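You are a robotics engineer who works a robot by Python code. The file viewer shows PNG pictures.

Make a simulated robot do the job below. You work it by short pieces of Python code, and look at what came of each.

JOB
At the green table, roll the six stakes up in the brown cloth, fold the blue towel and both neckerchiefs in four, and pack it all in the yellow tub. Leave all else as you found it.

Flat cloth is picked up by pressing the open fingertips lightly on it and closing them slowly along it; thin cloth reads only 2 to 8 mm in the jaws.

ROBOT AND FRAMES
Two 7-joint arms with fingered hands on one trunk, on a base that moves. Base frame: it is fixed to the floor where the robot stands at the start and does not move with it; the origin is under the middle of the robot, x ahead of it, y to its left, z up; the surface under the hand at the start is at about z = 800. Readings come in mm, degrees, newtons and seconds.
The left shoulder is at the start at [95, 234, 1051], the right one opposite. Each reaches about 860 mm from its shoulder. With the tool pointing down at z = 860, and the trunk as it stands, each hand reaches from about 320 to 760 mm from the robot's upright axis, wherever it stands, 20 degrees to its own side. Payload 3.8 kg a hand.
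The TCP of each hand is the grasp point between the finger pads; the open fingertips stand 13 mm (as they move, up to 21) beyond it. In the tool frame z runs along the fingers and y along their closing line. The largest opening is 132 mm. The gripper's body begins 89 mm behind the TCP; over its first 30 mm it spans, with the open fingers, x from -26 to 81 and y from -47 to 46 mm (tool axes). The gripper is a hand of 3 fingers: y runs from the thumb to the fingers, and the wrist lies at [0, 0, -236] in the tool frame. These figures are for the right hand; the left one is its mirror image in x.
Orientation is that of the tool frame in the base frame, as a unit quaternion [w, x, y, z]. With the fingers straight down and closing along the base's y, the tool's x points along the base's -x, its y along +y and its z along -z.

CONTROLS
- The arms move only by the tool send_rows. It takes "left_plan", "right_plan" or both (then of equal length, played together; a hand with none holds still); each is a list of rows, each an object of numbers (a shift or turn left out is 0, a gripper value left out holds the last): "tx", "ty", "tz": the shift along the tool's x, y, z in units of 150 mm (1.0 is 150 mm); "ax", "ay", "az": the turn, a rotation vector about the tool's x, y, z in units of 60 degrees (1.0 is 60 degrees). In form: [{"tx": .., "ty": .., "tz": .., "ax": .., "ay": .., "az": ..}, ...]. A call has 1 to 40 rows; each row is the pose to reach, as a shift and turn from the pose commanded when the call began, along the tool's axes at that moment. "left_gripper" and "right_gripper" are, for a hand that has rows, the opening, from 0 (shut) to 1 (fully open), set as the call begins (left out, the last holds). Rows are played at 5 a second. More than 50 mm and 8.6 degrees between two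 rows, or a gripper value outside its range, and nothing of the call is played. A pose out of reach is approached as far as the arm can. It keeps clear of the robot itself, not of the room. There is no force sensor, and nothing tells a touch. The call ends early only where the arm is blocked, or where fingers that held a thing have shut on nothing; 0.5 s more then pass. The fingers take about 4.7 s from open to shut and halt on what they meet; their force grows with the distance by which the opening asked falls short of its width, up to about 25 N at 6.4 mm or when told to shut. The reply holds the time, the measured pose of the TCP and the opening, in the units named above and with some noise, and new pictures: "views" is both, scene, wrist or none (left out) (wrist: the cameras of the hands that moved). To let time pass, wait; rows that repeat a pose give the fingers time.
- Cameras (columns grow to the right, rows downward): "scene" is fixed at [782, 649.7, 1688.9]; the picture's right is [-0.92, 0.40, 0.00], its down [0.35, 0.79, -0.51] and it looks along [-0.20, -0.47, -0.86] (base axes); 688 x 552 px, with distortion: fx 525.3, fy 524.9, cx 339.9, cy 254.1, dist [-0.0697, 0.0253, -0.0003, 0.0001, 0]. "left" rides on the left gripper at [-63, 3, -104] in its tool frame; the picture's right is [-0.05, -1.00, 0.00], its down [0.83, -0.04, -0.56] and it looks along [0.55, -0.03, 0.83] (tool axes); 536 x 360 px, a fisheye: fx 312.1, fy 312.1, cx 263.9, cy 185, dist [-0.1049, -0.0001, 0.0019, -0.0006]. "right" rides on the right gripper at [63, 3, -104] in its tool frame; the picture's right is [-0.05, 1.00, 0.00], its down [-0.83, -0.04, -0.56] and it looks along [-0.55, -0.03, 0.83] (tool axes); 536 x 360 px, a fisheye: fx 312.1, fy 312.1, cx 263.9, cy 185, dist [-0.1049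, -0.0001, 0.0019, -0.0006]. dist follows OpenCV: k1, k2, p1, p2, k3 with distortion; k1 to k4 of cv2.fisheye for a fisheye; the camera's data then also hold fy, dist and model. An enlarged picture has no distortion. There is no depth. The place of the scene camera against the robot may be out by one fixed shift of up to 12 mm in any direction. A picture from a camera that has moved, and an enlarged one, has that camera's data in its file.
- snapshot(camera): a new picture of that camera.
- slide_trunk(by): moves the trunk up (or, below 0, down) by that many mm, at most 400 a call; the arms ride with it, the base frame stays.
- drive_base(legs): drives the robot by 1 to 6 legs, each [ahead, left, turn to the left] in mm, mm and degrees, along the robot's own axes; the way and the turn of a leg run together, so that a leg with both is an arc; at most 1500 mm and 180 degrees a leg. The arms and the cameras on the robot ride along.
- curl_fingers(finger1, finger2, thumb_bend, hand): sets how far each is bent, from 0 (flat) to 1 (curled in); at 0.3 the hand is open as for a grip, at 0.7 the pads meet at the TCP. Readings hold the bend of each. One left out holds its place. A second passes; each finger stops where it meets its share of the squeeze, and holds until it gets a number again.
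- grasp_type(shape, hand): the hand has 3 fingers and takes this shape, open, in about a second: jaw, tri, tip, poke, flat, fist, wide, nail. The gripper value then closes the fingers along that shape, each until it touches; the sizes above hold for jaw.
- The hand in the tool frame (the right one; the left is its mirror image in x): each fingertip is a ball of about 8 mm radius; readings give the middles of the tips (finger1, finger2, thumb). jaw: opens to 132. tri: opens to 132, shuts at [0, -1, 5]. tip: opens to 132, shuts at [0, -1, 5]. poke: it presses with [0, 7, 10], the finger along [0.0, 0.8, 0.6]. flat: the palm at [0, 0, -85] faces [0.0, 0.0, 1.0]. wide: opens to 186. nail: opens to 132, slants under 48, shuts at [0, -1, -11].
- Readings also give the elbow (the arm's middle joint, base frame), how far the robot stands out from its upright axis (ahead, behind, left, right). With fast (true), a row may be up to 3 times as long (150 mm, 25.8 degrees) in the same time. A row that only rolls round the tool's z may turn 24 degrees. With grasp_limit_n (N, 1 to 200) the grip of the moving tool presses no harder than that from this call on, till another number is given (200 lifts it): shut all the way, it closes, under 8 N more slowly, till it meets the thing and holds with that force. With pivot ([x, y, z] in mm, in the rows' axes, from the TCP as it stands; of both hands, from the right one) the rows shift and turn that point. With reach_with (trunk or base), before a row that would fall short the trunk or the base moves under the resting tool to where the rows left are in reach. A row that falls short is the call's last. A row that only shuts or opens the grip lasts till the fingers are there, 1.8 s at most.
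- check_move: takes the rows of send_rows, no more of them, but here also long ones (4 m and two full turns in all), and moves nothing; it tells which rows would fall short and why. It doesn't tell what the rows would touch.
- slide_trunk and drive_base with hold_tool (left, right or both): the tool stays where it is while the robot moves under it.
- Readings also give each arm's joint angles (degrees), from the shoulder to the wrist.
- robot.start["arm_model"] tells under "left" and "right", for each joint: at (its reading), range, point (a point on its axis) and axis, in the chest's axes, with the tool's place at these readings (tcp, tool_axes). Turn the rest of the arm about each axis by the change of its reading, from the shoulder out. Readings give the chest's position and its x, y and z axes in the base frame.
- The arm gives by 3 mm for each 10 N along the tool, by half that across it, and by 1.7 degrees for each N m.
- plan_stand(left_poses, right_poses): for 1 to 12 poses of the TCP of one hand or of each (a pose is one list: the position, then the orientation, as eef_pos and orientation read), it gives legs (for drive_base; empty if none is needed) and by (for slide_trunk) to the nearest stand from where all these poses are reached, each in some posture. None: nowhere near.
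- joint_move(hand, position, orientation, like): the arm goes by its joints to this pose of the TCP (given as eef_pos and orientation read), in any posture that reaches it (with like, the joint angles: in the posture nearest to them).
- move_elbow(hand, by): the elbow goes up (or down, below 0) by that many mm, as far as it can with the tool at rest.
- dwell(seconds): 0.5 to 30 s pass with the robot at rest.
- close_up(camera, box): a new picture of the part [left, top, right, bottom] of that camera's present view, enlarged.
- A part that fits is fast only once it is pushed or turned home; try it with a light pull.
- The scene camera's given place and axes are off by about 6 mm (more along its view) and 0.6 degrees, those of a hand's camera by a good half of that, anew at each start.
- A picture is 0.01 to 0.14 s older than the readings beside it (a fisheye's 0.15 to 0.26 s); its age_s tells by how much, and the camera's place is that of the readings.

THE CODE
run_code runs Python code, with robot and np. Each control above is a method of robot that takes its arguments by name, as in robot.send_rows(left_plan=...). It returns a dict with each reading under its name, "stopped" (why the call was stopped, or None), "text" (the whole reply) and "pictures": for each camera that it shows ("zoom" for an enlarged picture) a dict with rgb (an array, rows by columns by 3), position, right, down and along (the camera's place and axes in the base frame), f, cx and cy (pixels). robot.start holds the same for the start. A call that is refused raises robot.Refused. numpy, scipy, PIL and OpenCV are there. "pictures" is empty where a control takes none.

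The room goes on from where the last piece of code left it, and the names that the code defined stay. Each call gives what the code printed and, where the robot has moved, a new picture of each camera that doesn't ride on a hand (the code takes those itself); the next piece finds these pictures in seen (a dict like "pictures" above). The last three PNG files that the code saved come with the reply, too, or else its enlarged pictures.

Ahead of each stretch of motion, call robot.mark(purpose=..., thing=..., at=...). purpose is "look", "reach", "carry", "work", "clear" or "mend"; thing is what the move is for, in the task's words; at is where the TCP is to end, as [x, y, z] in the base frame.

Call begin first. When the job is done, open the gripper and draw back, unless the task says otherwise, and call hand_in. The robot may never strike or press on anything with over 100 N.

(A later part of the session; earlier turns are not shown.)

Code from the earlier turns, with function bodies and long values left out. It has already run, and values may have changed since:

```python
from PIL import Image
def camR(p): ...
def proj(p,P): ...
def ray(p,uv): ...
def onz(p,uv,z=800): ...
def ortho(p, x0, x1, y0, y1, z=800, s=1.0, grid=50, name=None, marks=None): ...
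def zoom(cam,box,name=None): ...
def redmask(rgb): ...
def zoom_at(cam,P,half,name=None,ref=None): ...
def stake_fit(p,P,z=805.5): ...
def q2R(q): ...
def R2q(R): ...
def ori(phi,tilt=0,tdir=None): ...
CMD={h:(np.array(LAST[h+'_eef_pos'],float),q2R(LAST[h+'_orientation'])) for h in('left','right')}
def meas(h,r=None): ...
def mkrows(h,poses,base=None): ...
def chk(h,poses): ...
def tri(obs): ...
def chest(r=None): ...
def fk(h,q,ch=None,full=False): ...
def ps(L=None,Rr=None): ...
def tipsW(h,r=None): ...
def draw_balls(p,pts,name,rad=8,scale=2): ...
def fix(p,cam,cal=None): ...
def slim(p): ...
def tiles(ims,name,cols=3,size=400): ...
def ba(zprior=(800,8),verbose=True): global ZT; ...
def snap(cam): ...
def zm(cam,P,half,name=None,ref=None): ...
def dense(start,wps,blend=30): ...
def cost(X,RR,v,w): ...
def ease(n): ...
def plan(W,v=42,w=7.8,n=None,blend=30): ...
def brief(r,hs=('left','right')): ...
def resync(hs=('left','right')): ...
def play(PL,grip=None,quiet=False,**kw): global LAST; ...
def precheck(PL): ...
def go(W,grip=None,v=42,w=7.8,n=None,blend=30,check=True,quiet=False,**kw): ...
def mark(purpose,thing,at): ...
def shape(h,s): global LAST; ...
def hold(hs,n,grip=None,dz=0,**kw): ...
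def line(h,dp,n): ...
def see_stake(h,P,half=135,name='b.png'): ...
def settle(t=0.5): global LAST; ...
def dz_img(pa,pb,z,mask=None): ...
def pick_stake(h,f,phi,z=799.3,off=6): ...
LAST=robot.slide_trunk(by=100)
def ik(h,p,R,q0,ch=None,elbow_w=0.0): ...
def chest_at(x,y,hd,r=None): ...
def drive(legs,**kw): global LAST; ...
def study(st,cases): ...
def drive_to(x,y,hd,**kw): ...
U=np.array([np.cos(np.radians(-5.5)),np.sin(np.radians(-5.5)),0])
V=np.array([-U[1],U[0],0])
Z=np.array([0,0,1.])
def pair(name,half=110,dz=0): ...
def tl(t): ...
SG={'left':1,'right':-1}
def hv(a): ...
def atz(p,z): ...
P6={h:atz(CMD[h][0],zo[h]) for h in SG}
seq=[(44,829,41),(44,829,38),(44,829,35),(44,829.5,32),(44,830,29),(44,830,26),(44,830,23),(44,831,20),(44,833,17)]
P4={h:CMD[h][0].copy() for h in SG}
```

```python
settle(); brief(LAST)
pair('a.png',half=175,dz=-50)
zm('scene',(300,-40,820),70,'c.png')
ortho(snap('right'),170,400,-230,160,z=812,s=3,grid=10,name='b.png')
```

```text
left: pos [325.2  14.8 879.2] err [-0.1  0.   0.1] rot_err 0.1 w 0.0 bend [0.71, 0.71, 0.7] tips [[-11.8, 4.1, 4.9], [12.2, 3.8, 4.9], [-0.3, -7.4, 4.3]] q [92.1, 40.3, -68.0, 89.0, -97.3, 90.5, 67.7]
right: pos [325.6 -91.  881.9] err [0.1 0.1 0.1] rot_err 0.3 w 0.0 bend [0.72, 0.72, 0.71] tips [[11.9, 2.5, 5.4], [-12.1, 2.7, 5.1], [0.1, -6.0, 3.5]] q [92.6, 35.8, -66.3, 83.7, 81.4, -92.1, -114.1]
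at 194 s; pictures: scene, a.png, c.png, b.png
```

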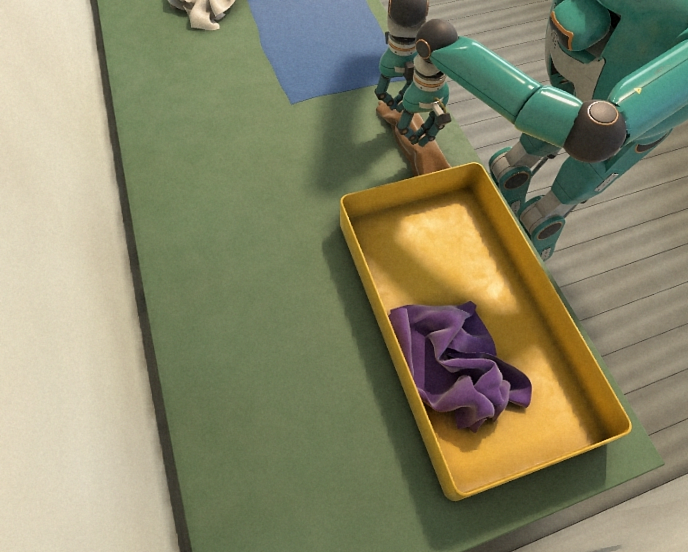

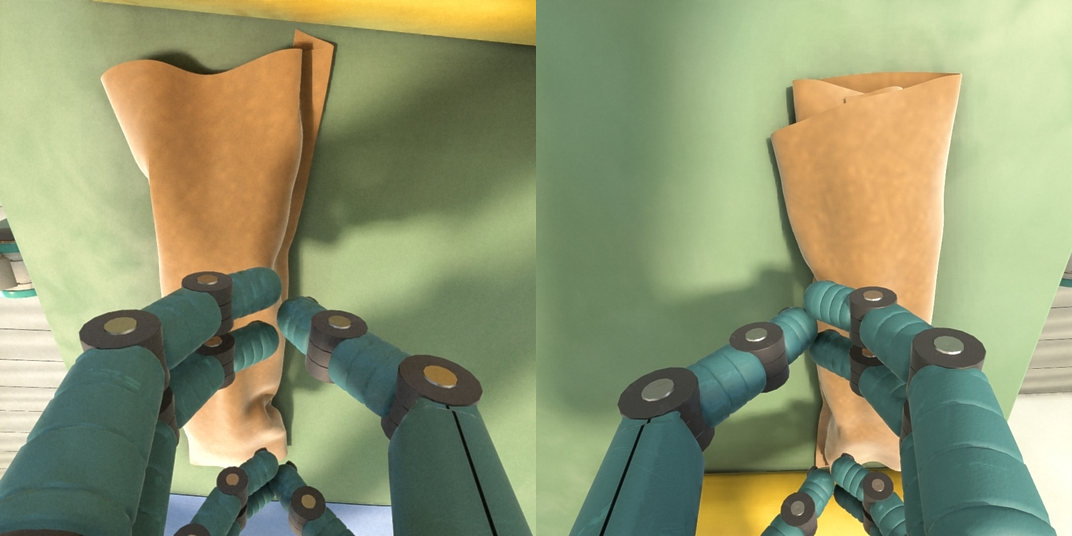

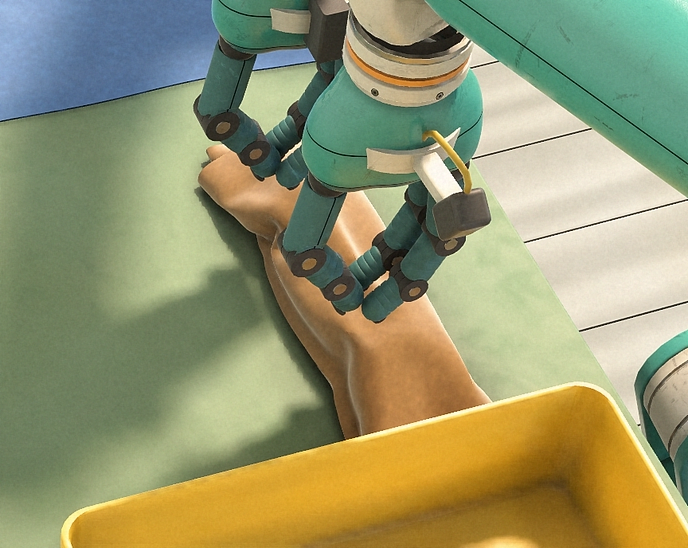

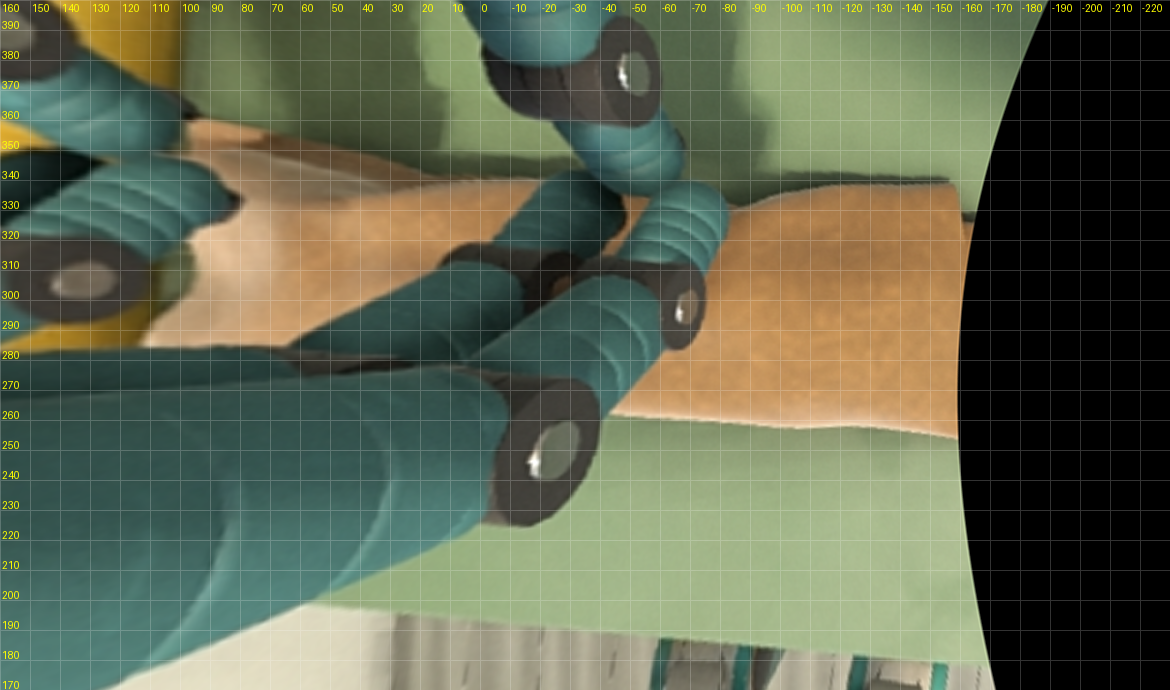

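```python
r=go({'left':[((296,18,870),tl(0)),((296,18,845),tl(0))],'right':[((295,-88,873),tl(0)),((295,-88,848),tl(0))]},grip={'left':98,'right':98},n=15,quiet=True)
r=go({'left':[((296,18,815.5),tl(0))],'right':[((295,-88,818.5),tl(0))]},v=22,quiet=True)
r=hold(SG,14,{'left':0,'right':0},grasp_limit_n=200)
r=play({h:line(h,Z*20,10) for h in SG})
settle(); brief(LAST); pair('a.png',half=150)
zm('scene',(295,-40,830),70,'c.png')
```

```text
left: pos [295.9  17.  821.6] err [-0.1 -1.   6.1] rot_err 0.5 w 23.6 bend [0.67, 0.67, 0.61] tips [[-11.1, 13.9, 4.1], [12.3, 14.1, 4.4], [-0.4, -22.7, 2.5]] q [86.2, 40.1, -71.0, 94.2, -102.7, 85.9, 72.0]
right: pos [295.9 -88.5 823.5] err [ 0.9 -0.5  5. ] rot_err 0.5 w 28.8 bend [0.66, 0.65, 0.57] tips [[12.4, 15.2, 4.6], [-12.3, 16.3, 5.0], [0.0, -27.8, 3.0]] q [86.4, 35.7, -69.0, 89.4, 76.0, -87.8, -109.6]
left: pos [296.7  18.3 836.3] err [0.7 0.3 0.8] rot_err 0.2 w 7.4 bend [0.72, 0.72, 0.67] tips [[-12.8, 2.5, 3.6], [11.8, 4.9, 3.0], [0.4, -11.0, 1.9]] q [87.4, 40.8, -70.1, 95.1, -101.2, 87.3, 72.2]
right: pos [294.9 -88.2 839. ] err [-0.1 -0.2  0.5] rot_err 0.1 w 12.4 bend [0.72, 0.72, 0.63] tips [[13.0, 4.2, 4.7], [-11.0, 5.2, 2.4], [-0.1, -15.9, 1.0]] q [87.5, 36.4, -68.0, 90.5, 77.5, -89.4, -109.3]
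left: pos [296.6  17.9 836. ] err [ 0.6 -0.1  0.5] rot_err 0.2 w 5.9 bend [0.72, 0.72, 0.67] tips [[-12.8, 2.5, 3.6], [12.3, 3.3, 2.7], [1.0, -9.9, 0.4]] q [87.4, 40.8, -70.1, 95.1, -101.3, 87.3, 72.2]
right: pos [295.2 -88.2 838.7] err [ 0.2 -0.2  0.2] rot_err 0.1 w 10.3 bend [0.73, 0.72, 0.64] tips [[12.4, 1.2, 3.2], [-11.9, 2.9, 3.4], [0.2, -13.3, 0.6]] q [87.5, 36.4, -68.1, 90.4, 77.5, -89.3, -109.3]
at 209 s; pictures: scene, a.png, c.png
```

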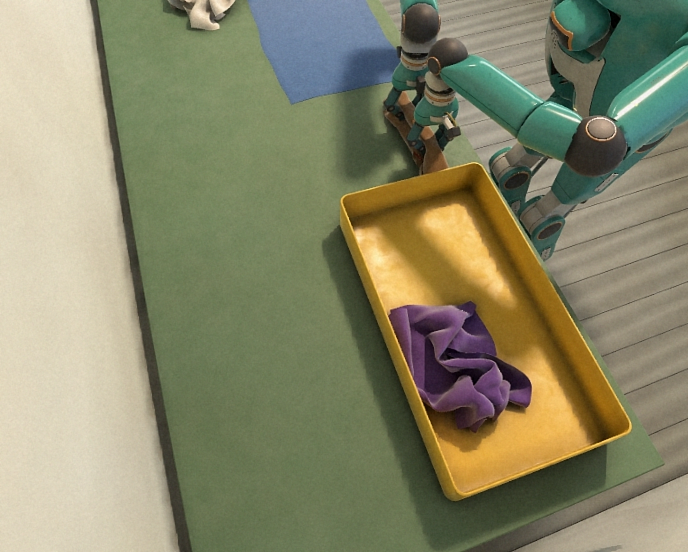

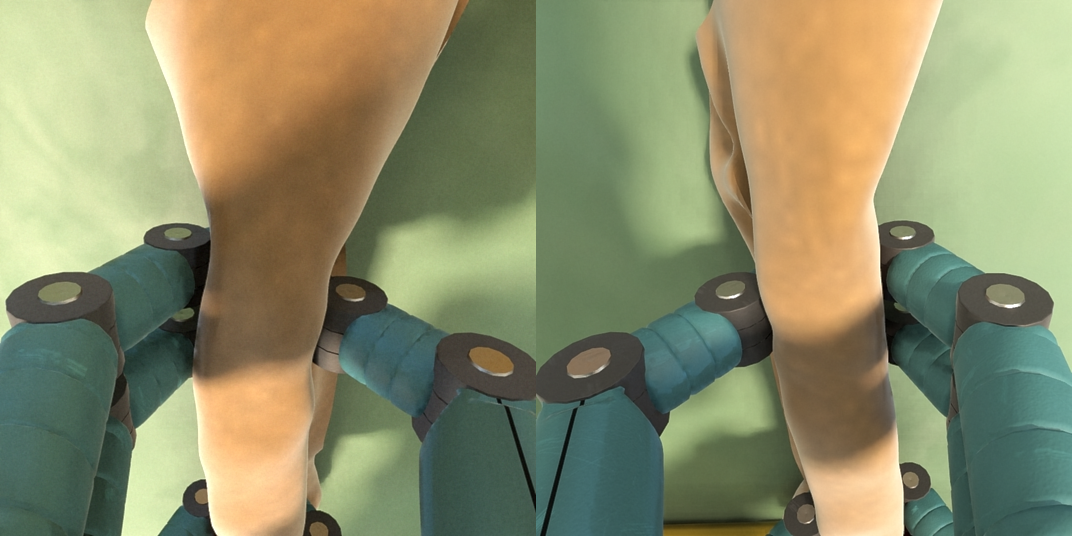

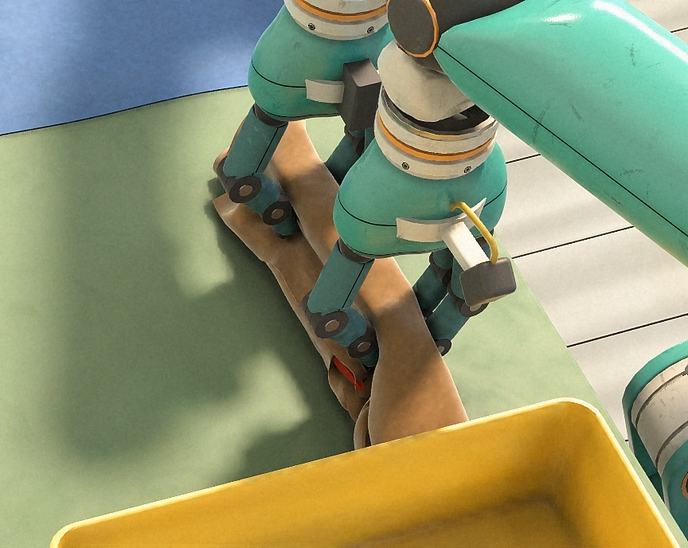

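```python
zm('scene',(315,30,810),28,'c.png')
Image.fromarray(snap('left')['rgb']).resize((1072,720),Image.LANCZOS).save('a.png')
Image.fromarray(snap('right')['rgb']).resize((1072,720),Image.LANCZOS).save('b.png')
```

```text
at 210 s; pictures: c.png, a.png, b.png
```

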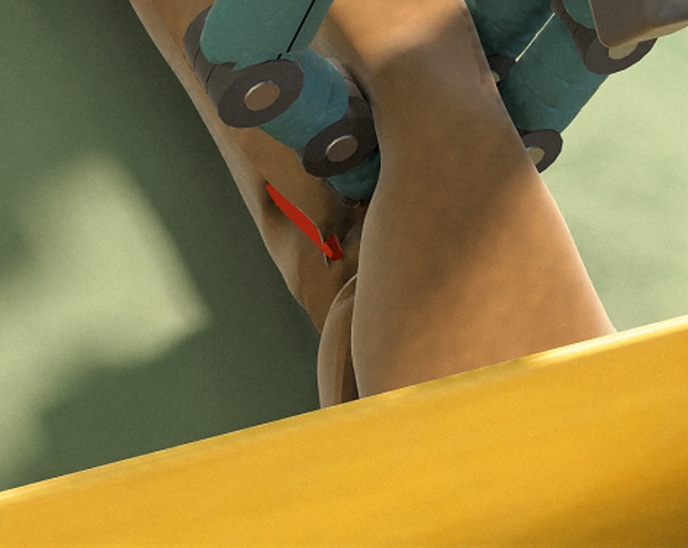

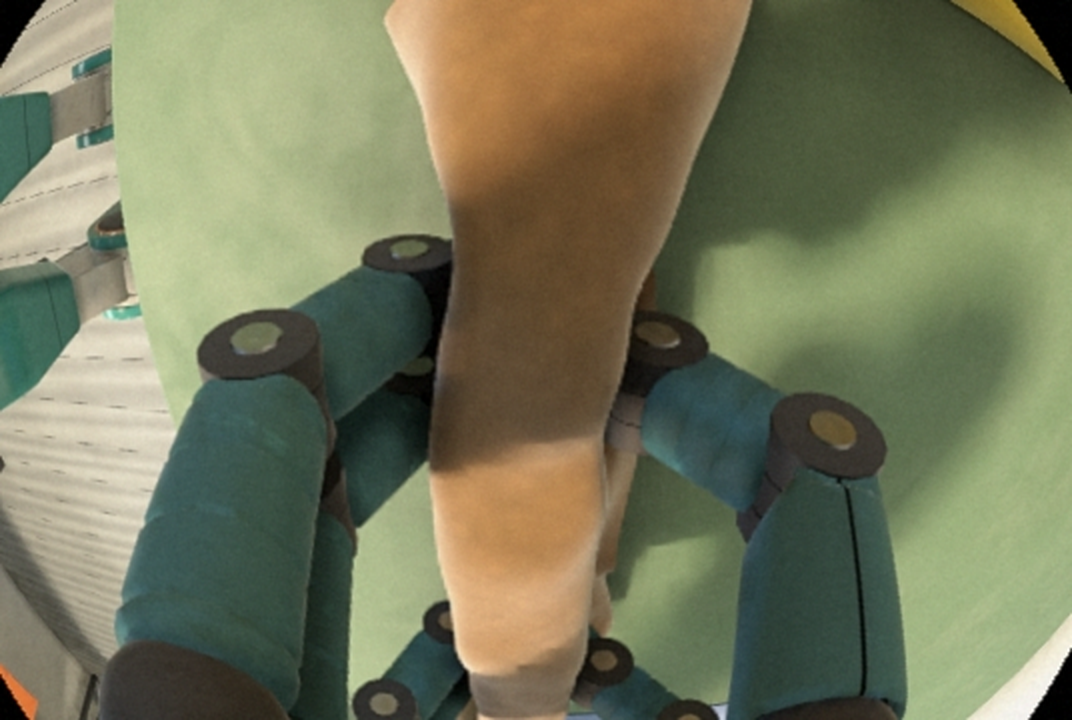

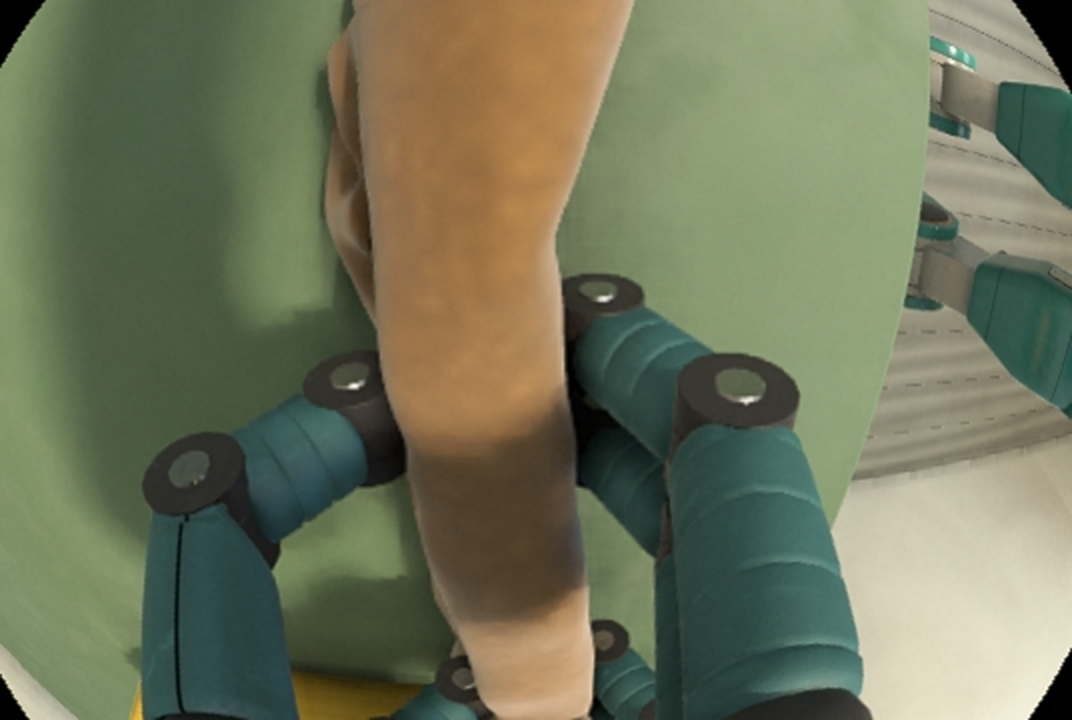

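```python
r=play({h:line(h,-Z*9,3)+line(h,-Z*9,1)*8 for h in SG},{'left':75,'right':75},grasp_limit_n=6)
settle()
zm('scene',(315,30,810),32,'b.png')
zm('scene',(295,-40,830),70,'c.png'); pair('a.png',half=150)
```

```text
left: pos [296.4  18.2 826.8] err [0.4 0.2 0.3] rot_err 0.2 w 74.5 bend [0.48, 0.47, 0.48] tips [[-12.5, 45.0, 5.2], [11.8, 45.9, 4.5], [-0.1, -47.6, 4.9]] q [86.6, 40.4, -70.6, 94.5, -102.1, 86.5, 72.0]
right: pos [295.  -88.1 829.9] err [ 0.  -0.1  0.4] rot_err 0.1 w 75.1 bend [0.47, 0.47, 0.47] tips [[11.2, 46.1, 4.4], [-12.0, 45.7, 5.6], [-0.4, -46.1, 3.4]] q [86.8, 36.0, -68.5, 89.9, 76.7, -88.6, -109.5]
at 213 s; pictures: scene, b.png, c.png, a.png
```

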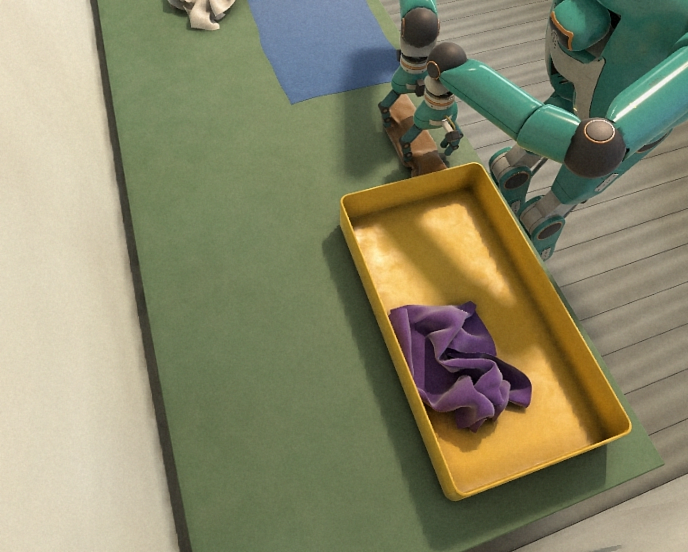

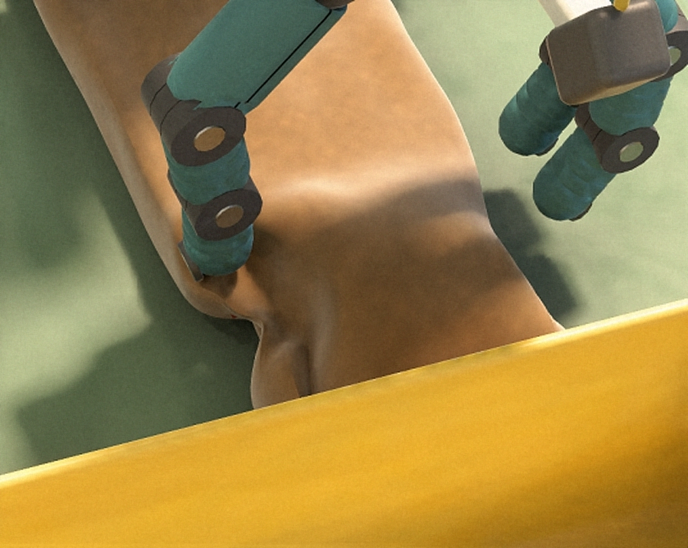

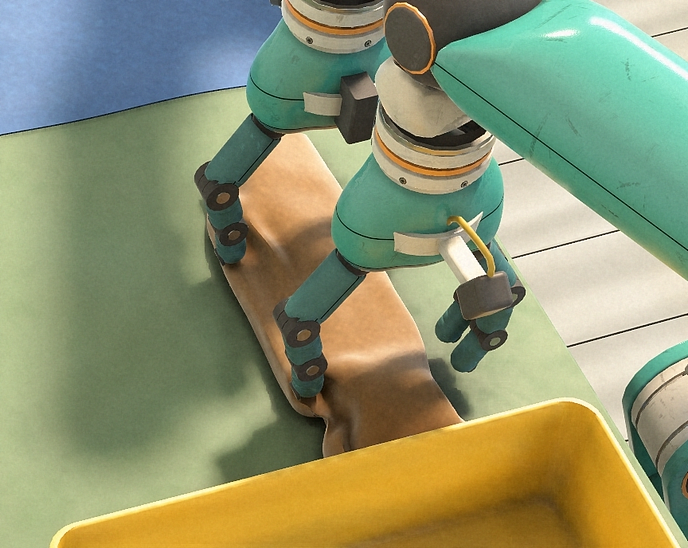

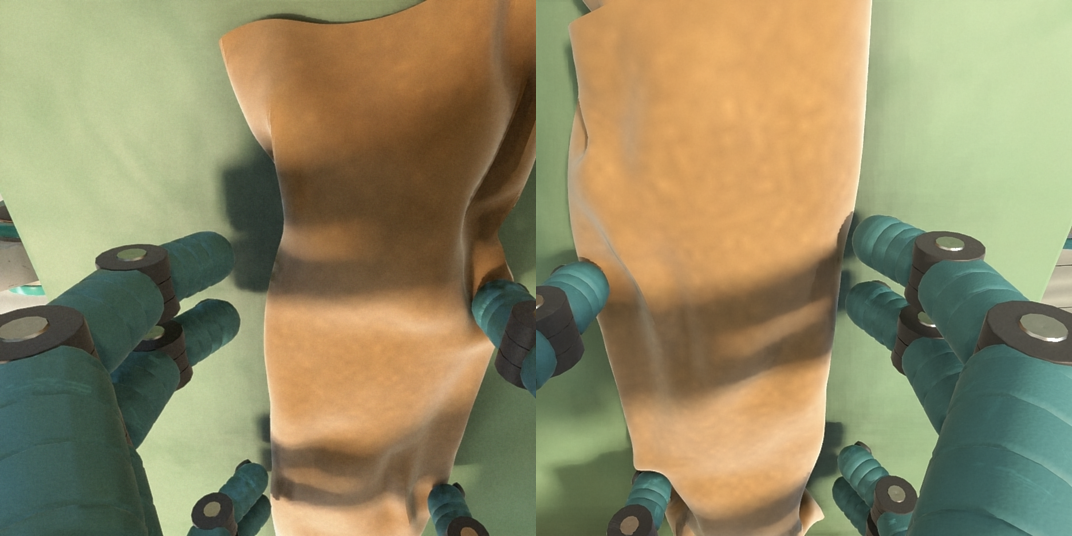

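```python
r=go({'left':[((296,18,870),tl(0)),((300,60,920),tl(0))],'right':[((295,-88,873),tl(0)),((292,-135,920),tl(0))]},v=30)
settle()
pair('a.png',half=178,dz=-85)
zm('scene',(305,-40,815),62,'c.png')
ortho(zm('right',(305,-60,812),175),200,400,-230,160,z=812,s=3,grid=10,name='b.png')
```

```text
left: pos [299.7  60.8 920.4] err [-0.3  0.8  0.4] rot_err 0.3 w 74.5 bend [0.48, 0.47, 0.48] tips [[-12.5, 45.0, 5.2], [11.8, 45.9, 4.5], [-0.1, -47.6, 4.9]] q [91.8, 50.1, -64.2, 101.2, -93.0, 94.1, 70.6]
right: pos [ 291.7 -134.7  919.6] err [-0.3  0.3 -0.4] rot_err 0.1 w 75.1 bend [0.47, 0.47, 0.47] tips [[11.2, 46.1, 4.4], [-12.0, 45.7, 5.6], [-0.4, -46.1, 3.4]] q [92.0, 46.1, -63.1, 96.9, 85.6, -95.3, -110.9]
at 215 s; pictures: scene, a.png, c.png, b.png
```

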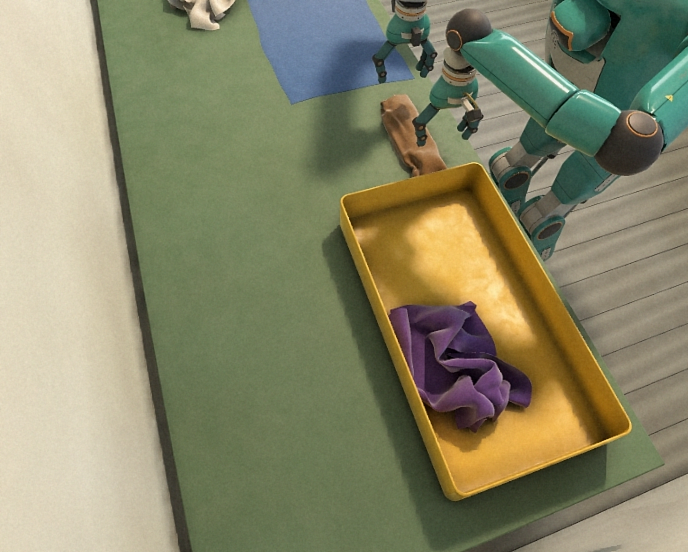

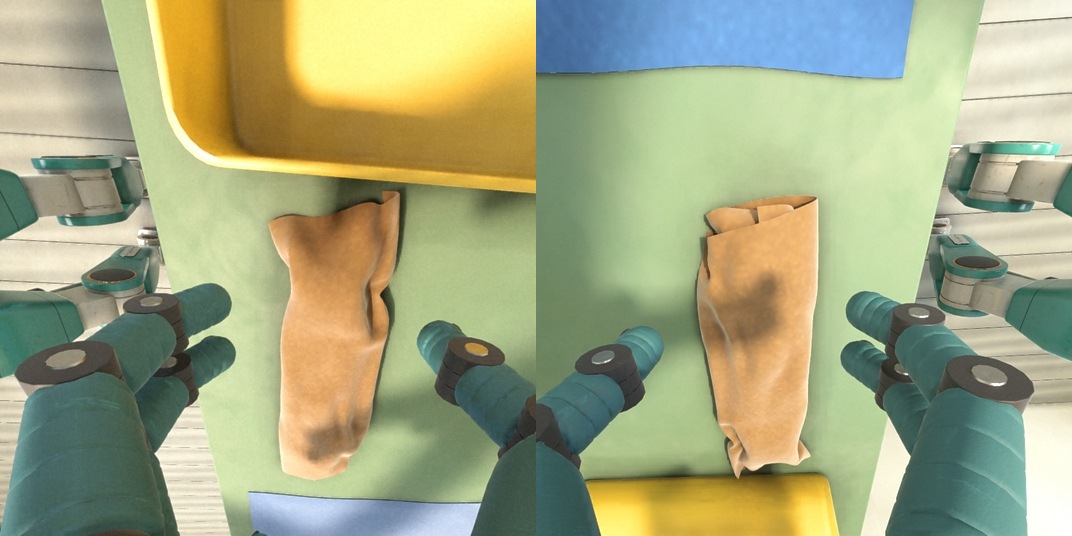

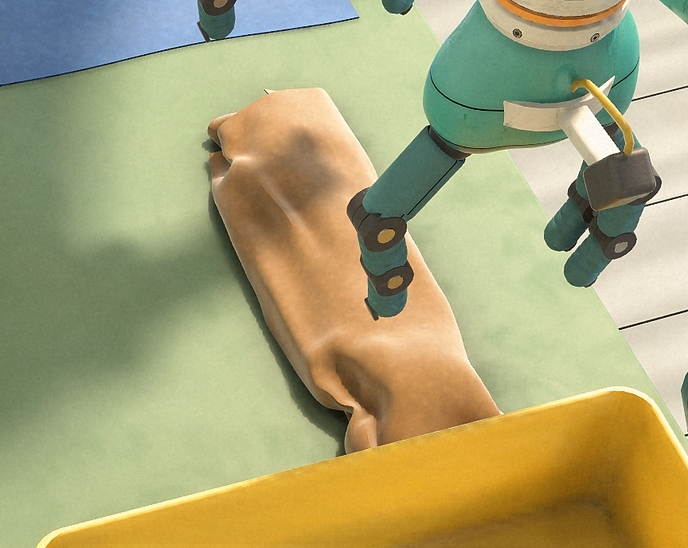

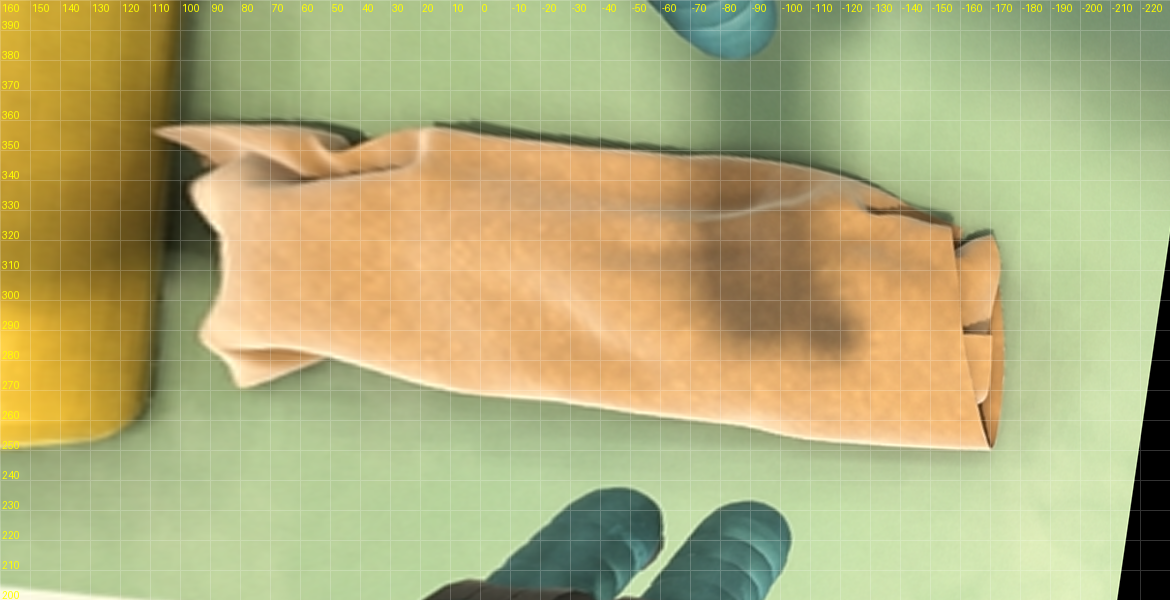

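```python
mark('mend','brown cloth',[270,-35,815])
drive_to(-72,-8,-5.5)
r=go({'left':[((283,70,875),tl(0))],'right':[((266,-143,878),tl(0))]},grip={'left':27,'right':27},n=9)
settle()
ortho(snap('left'),200,400,-60,140,z=803,s=4,grid=10,name='a.png',marks=list(tipsW('left')))
ortho(snap('right'),200,400,-220,-20,z=806,s=4,grid=10,name='b.png',marks=list(tipsW('right')))
```

```text
base [-70.9, -7.3, -5.8] None 216.6
left: pos [413.9  50.1 920.2] err [0. 0. 0.] rot_err 0.0 w 74.5 bend [0.48, 0.47, 0.48] tips [[-12.5, 45.0, 5.2], [11.8, 45.9, 4.5], [-0.1, -47.6, 4.9]] q [91.9, 49.9, -64.3, 101.0, -93.0, 94.1, 70.5]
right: pos [ 406.  -144.6  920.1] err [0. 0. 0.] rot_err 0.0 w 75.1 bend [0.47, 0.47, 0.47] tips [[11.2, 46.1, 4.4], [-12.0, 45.7, 5.6], [-0.4, -46.1, 3.4]] q [92.0, 46.1, -63.2, 96.9, 85.5, -95.4, -110.8]
left: pos [284.1  70.5 874.6] err [ 1.1  0.5 -0.4] rot_err 0.3 w 27.4 bend [0.62, 0.62, 0.62] tips [[-12.1, 20.8, 5.2], [12.2, 21.3, 5.1], [-0.1, -22.8, 4.1]] q [83.2, 55.0, -66.2, 129.7, -98.8, 91.7, 91.9]
right: pos [ 267.3 -142.9  877.3] err [ 1.3  0.1 -0.7] rot_err 0.2 w 27.5 bend [0.62, 0.62, 0.62] tips [[12.3, 21.8, 5.0], [-12.8, 21.5, 4.6], [0.0, -23.5, 4.1]] q [82.9, 52.0, -64.6, 127.9, 80.9, -93.9, -88.1]
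at 219 s; pictures: scene, a.png, b.png
```

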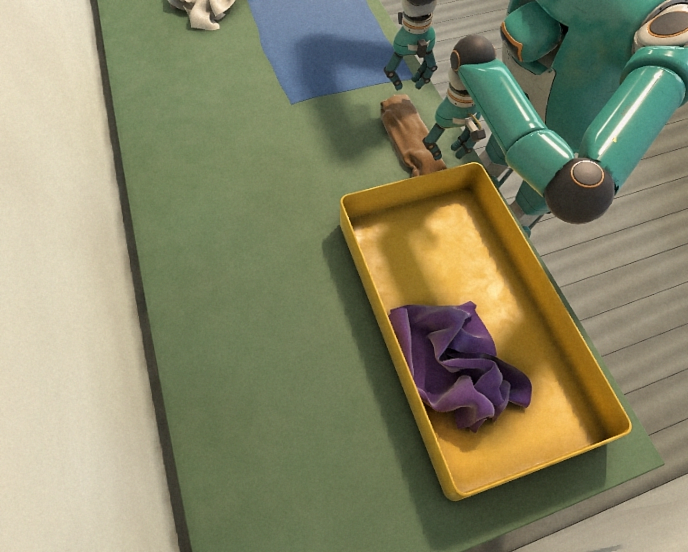

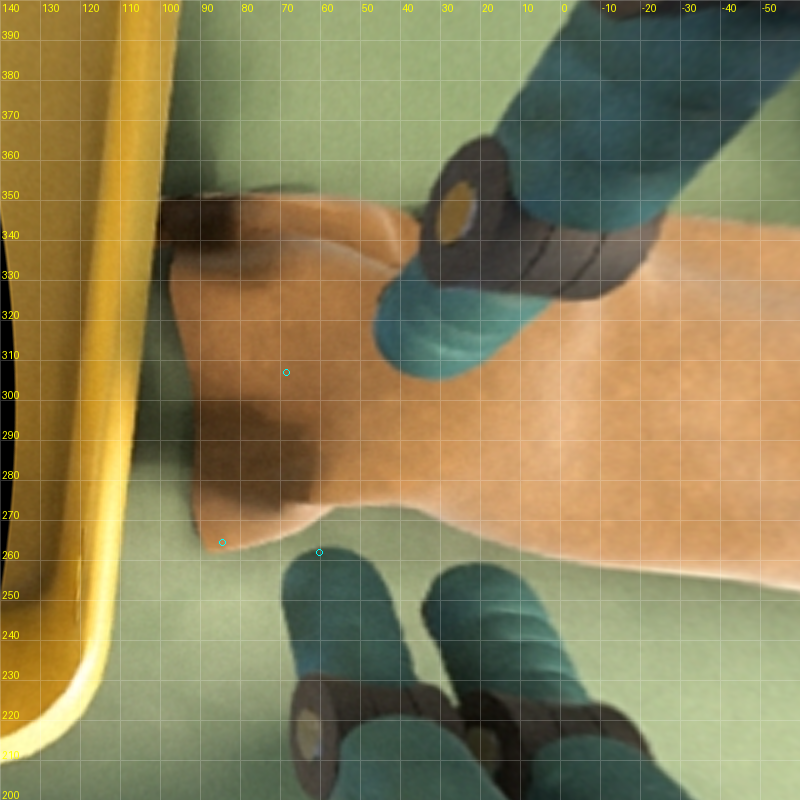

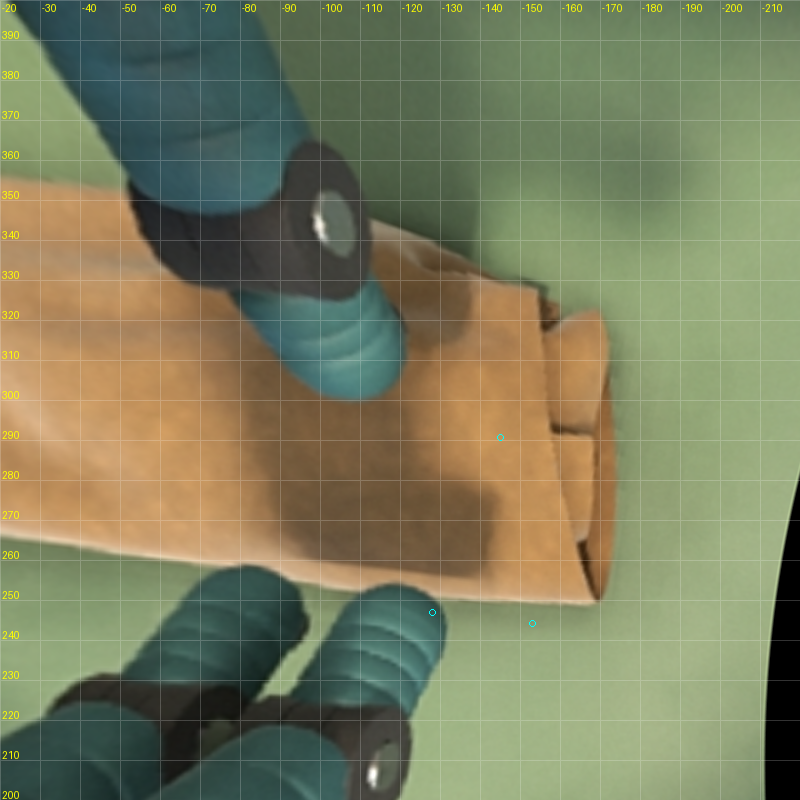

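```python
r=go({'left':[((279,70,845),tl(0)),((279,70,813),tl(0))],'right':[((263,-144,848),tl(0)),((263,-144,816),tl(0))]},v=22)
r=play({h:line(h,U*10,6)+line(h,U*10,1)*2 for h in SG},{'left':0,'right':0},grasp_limit_n=14)
settle(); pair('a.png',half=120)
```

```text
left: pos [279.5  69.6 814.1] err [ 0.5 -0.4  1.1] rot_err 0.3 w 27.5 bend [0.62, 0.62, 0.62] tips [[-12.1, 20.8, 5.2], [12.2, 21.3, 5.1], [-0.9, -22.0, 3.8]] q [76.9, 52.5, -71.1, 127.4, -108.5, 88.0, 90.9]
right: pos [ 263.9 -143.7  817. ] err [0.9 0.3 1. ] rot_err 0.3 w 27.5 bend [0.62, 0.62, 0.62] tips [[12.3, 21.8, 5.0], [-12.8, 21.5, 4.6], [0.1, -22.0, 3.6]] q [77.0, 50.2, -69.9, 125.8, 71.5, -89.8, -89.6]
left: pos [289.7  68.6 814.6] err [ 0.7 -0.4  1.6] rot_err 0.2 w 0.0 bend [0.71, 0.71, 0.7] tips [[-12.0, 4.1, 5.5], [11.4, 5.1, 4.6], [-0.5, -7.2, 4.2]] q [78.3, 52.7, -71.9, 125.6, -107.7, 87.0, 89.6]
right: pos [ 273.1 -144.8  817.3] err [0.1 0.2 1.3] rot_err 0.3 w 0.0 bend [0.7, 0.7, 0.7] tips [[11.9, 5.9, 5.4], [-12.3, 5.3, 5.7], [0.3, -9.8, 5.1]] q [77.5, 50.3, -69.6, 124.1, 72.1, -89.5, -91.2]
at 223 s; pictures: scene, a.png
```

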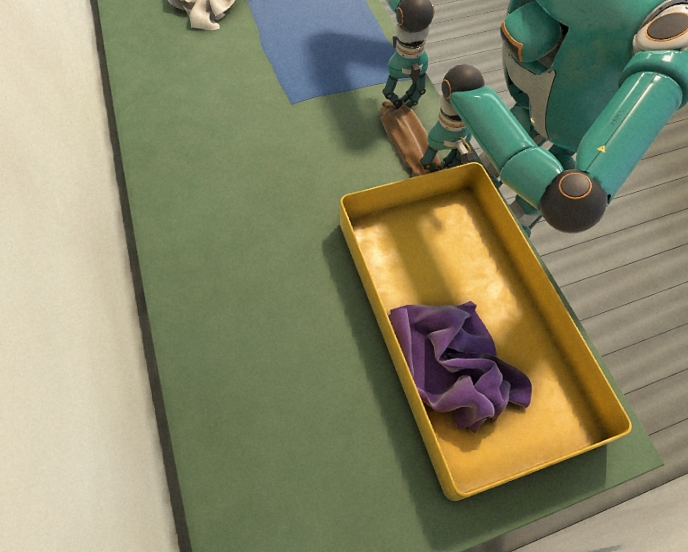

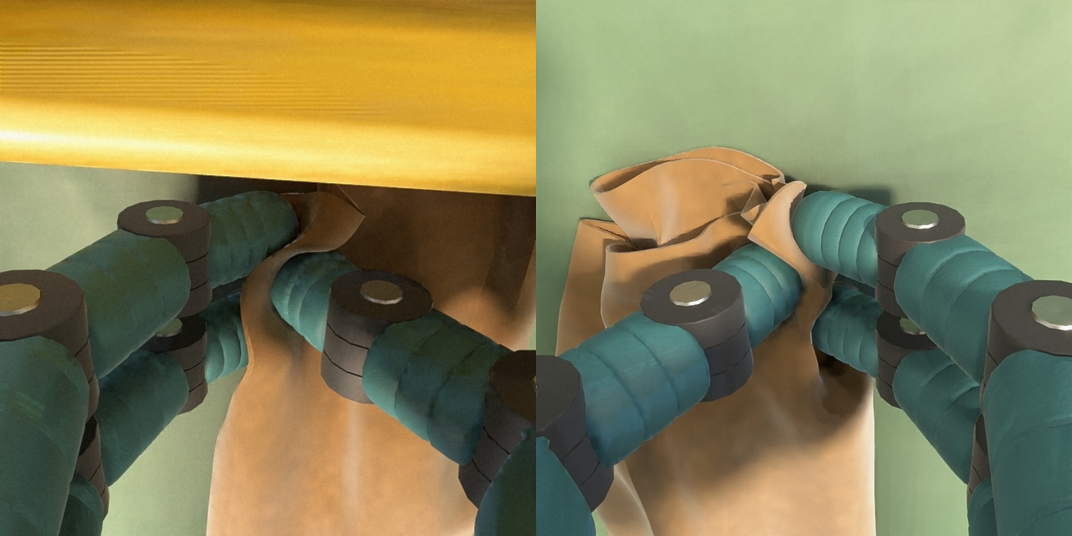

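```python
P0={h:CMD[h][0].copy() for h in SG}
r=go({h:[(P0[h]+Z*28+U*12,tl(0)),(P0[h]+Z*45+U*70+V*SG[h]*2,tl(-5)),(P0[h]+Z*32+U*140+V*SG[h]*2,tl(-10))] for h in SG},v=14,w=4)
settle(); pair('a.png',half=178,dz=-20)
zm('scene',(370,-40,815),80,'c.png')
ortho(snap('right'),200,520,-230,160,z=808,s=3,grid=10,name='b.png')
```

```text
left: pos [429.   57.2 845.6] err [ 0.5 -0.4  0.6] rot_err 0.1 w 0.0 bend [0.71, 0.71, 0.7] tips [[-12.0, 4.1, 5.5], [11.4, 5.1, 4.6], [-0.5, -7.2, 4.2]] q [87.0, 43.9, -67.5, 85.2, -91.3, 92.6, 59.0]
right: pos [ 412.4 -159.9  847.5] err [ 0.3  0.5 -0.5] rot_err 0.5 w 0.0 bend [0.71, 0.71, 0.7] tips [[11.8, 4.9, 5.0], [-11.7, 5.1, 5.3], [0.2, -9.0, 3.6]] q [87.3, 41.8, -66.7, 83.2, 87.9, -93.5, -121.6]
at 228 s; pictures: scene, a.png, c.png, b.png
```

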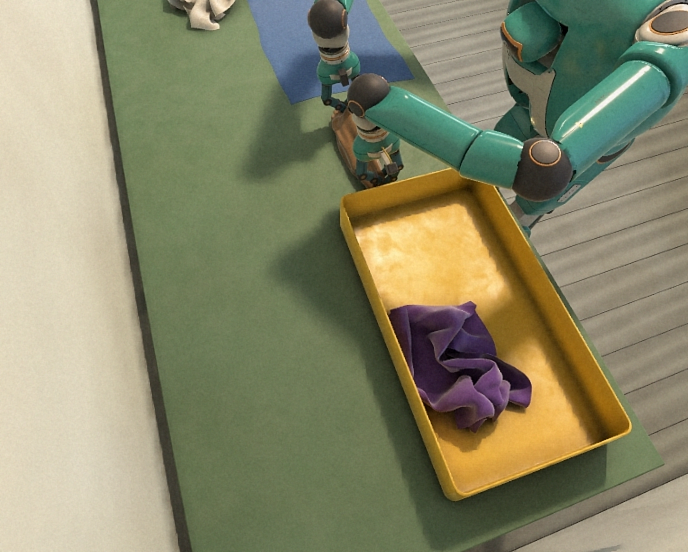

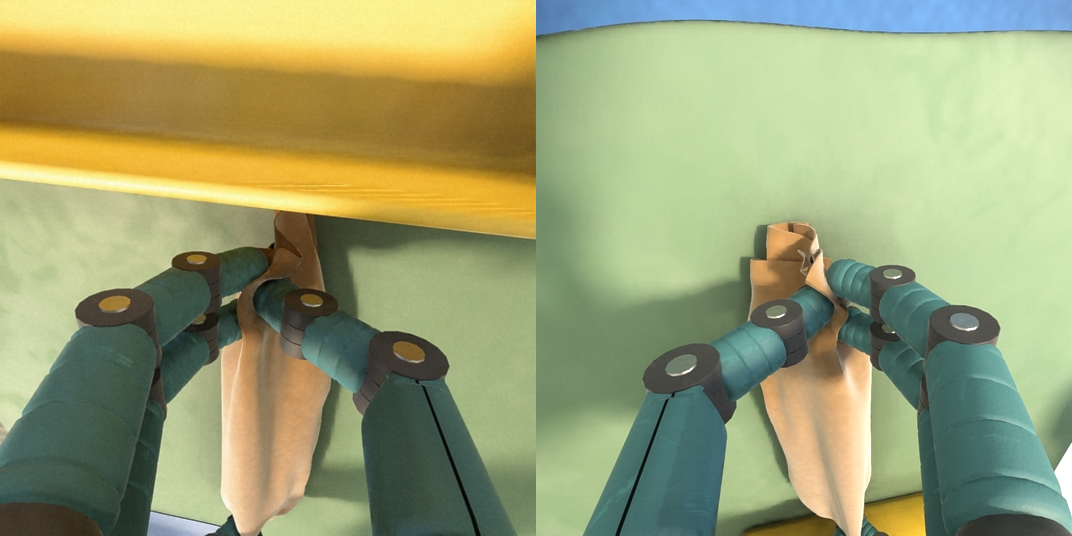

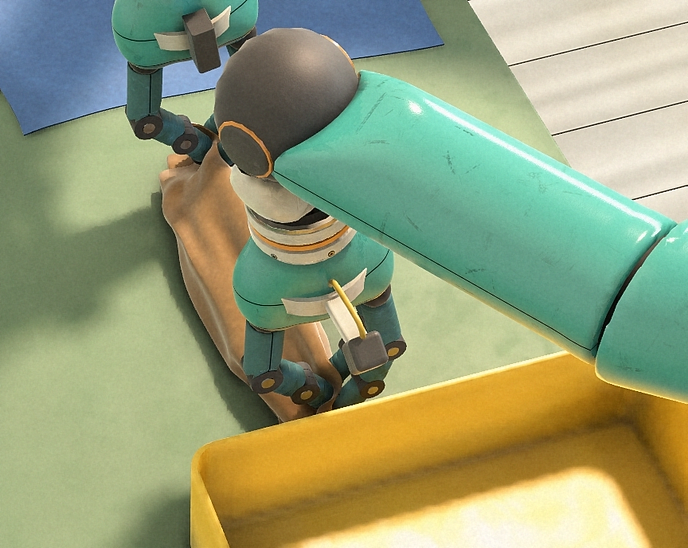

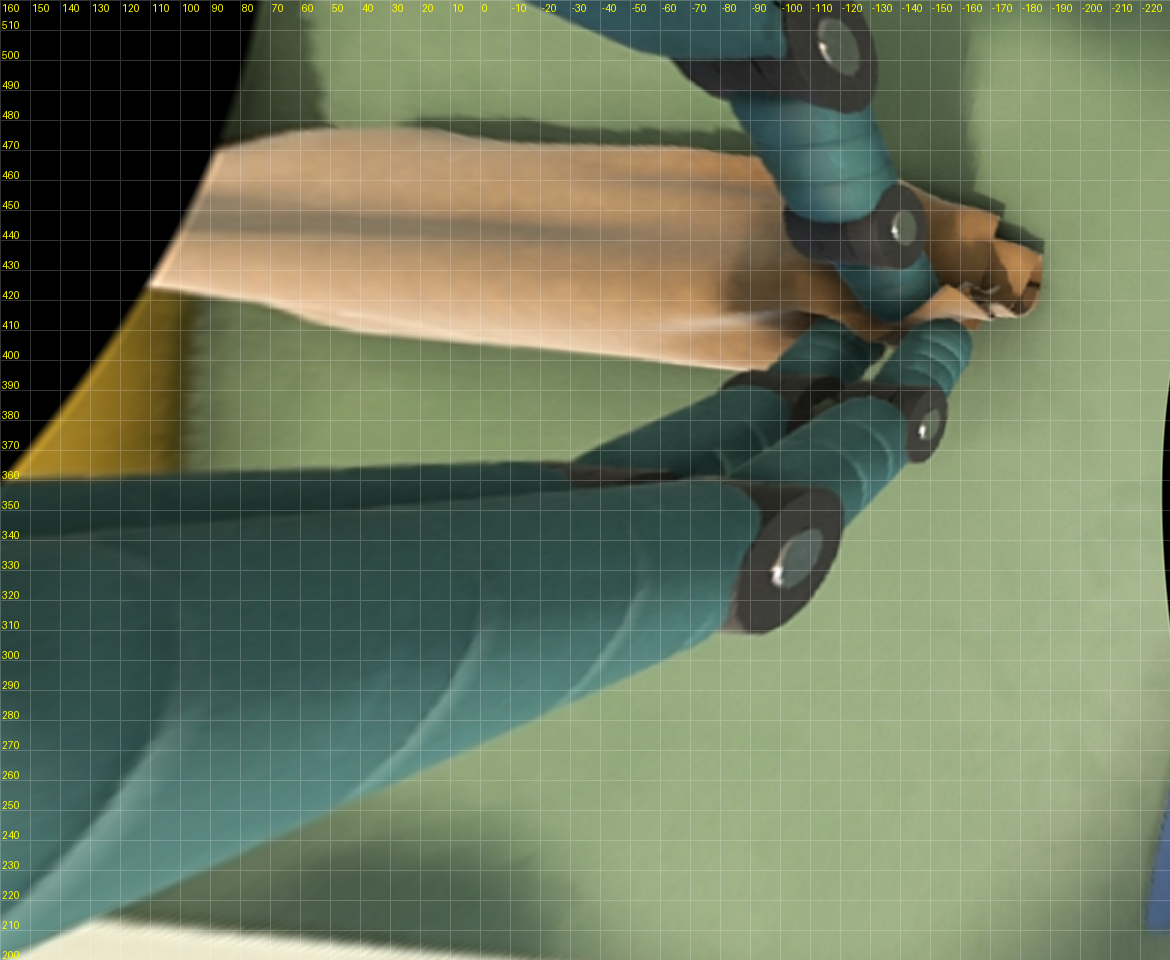

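```python
P1={h:CMD[h][0].copy() for h in SG}
r=go({h:[(P1[h]+Z*38+U*12,tl(0))] for h in SG},v=6,w=3)
settle(); pair('a.png',half=178,dz=-30)
zm('scene',(440,-50,840),70,'c.png')
```

```text
left: pos [440.9  55.9 882.4] err [ 0.5 -0.6 -0.6] rot_err 0.3 w 0.0 bend [0.71, 0.71, 0.7] tips [[-12.0, 4.1, 5.5], [11.4, 5.1, 4.6], [-0.5, -7.2, 4.2]] q [89.4, 48.0, -66.3, 94.2, -96.2, 91.0, 64.7]
right: pos [ 424.4 -161.7  885.3] err [ 0.3 -0.2 -0.7] rot_err 0.3 w 0.0 bend [0.71, 0.71, 0.7] tips [[11.8, 4.9, 5.0], [-11.7, 5.1, 5.3], [0.2, -9.0, 3.6]] q [89.4, 46.1, -65.1, 92.8, 82.8, -91.9, -115.5]
at 232 s; pictures: scene, a.png, c.png
```

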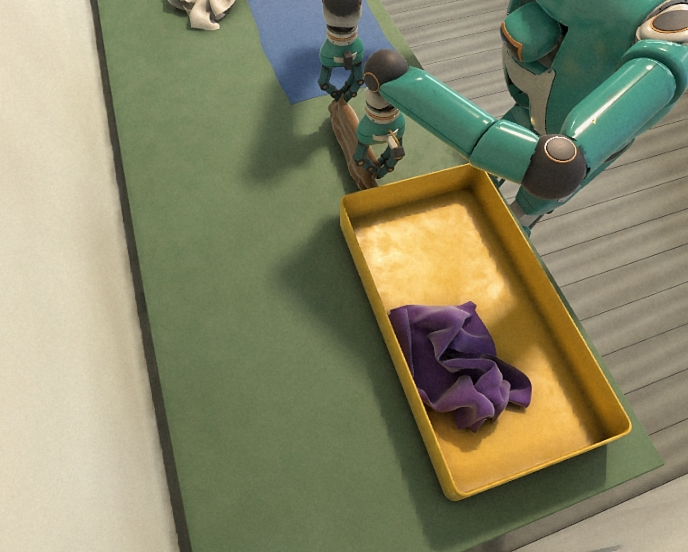

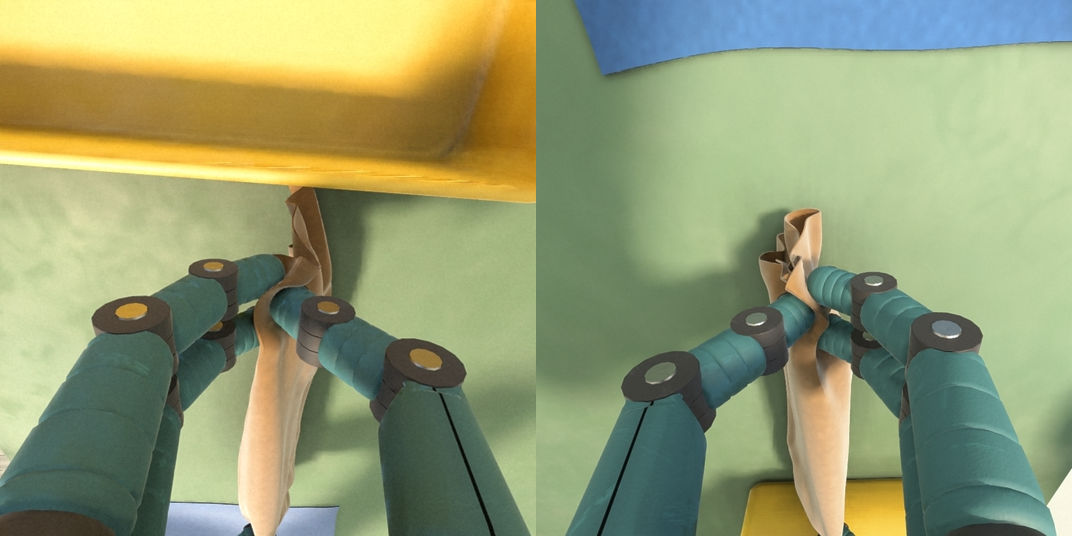

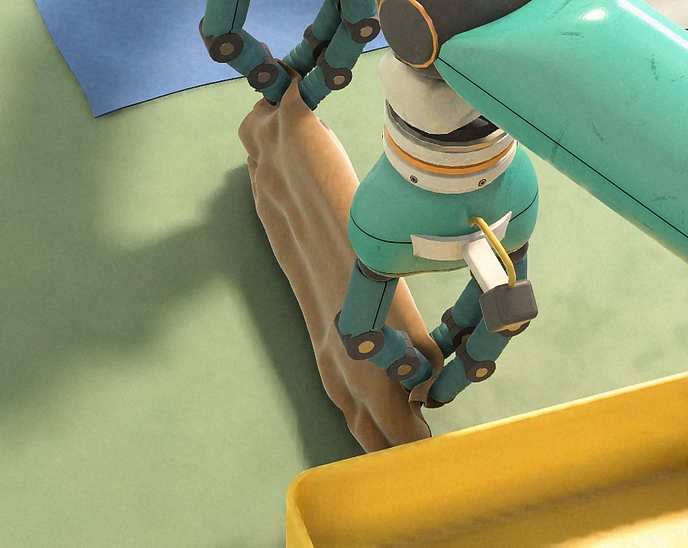

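```python
P1={h:CMD[h][0].copy() for h in SG}
r=go({h:[(P1[h]+Z*40,tl(0))] for h in SG},v=7,w=3)
settle(); pair('a.png',half=178,dz=-30)
zm('scene',(440,-50,860),70,'c.png')
```

```text
left: pos [440.9  56.3 922.4] err [ 0.5 -0.2 -0.6] rot_err 0.4 w 0.0 bend [0.71, 0.71, 0.7] tips [[-12.0, 4.1, 5.5], [11.4, 5.1, 4.6], [-0.5, -7.2, 4.2]] q [92.7, 49.1, -64.3, 94.8, -92.8, 94.6, 65.1]
right: pos [ 424.9 -161.2  925.7] err [ 0.8  0.3 -0.3] rot_err 0.1 w 0.0 bend [0.71, 0.71, 0.7] tips [[11.8, 4.9, 5.0], [-11.7, 5.1, 5.3], [0.2, -9.0, 3.6]] q [92.6, 47.0, -62.8, 93.0, 86.0, -95.6, -115.2]
at 236 s; pictures: scene, a.png, c.png
```

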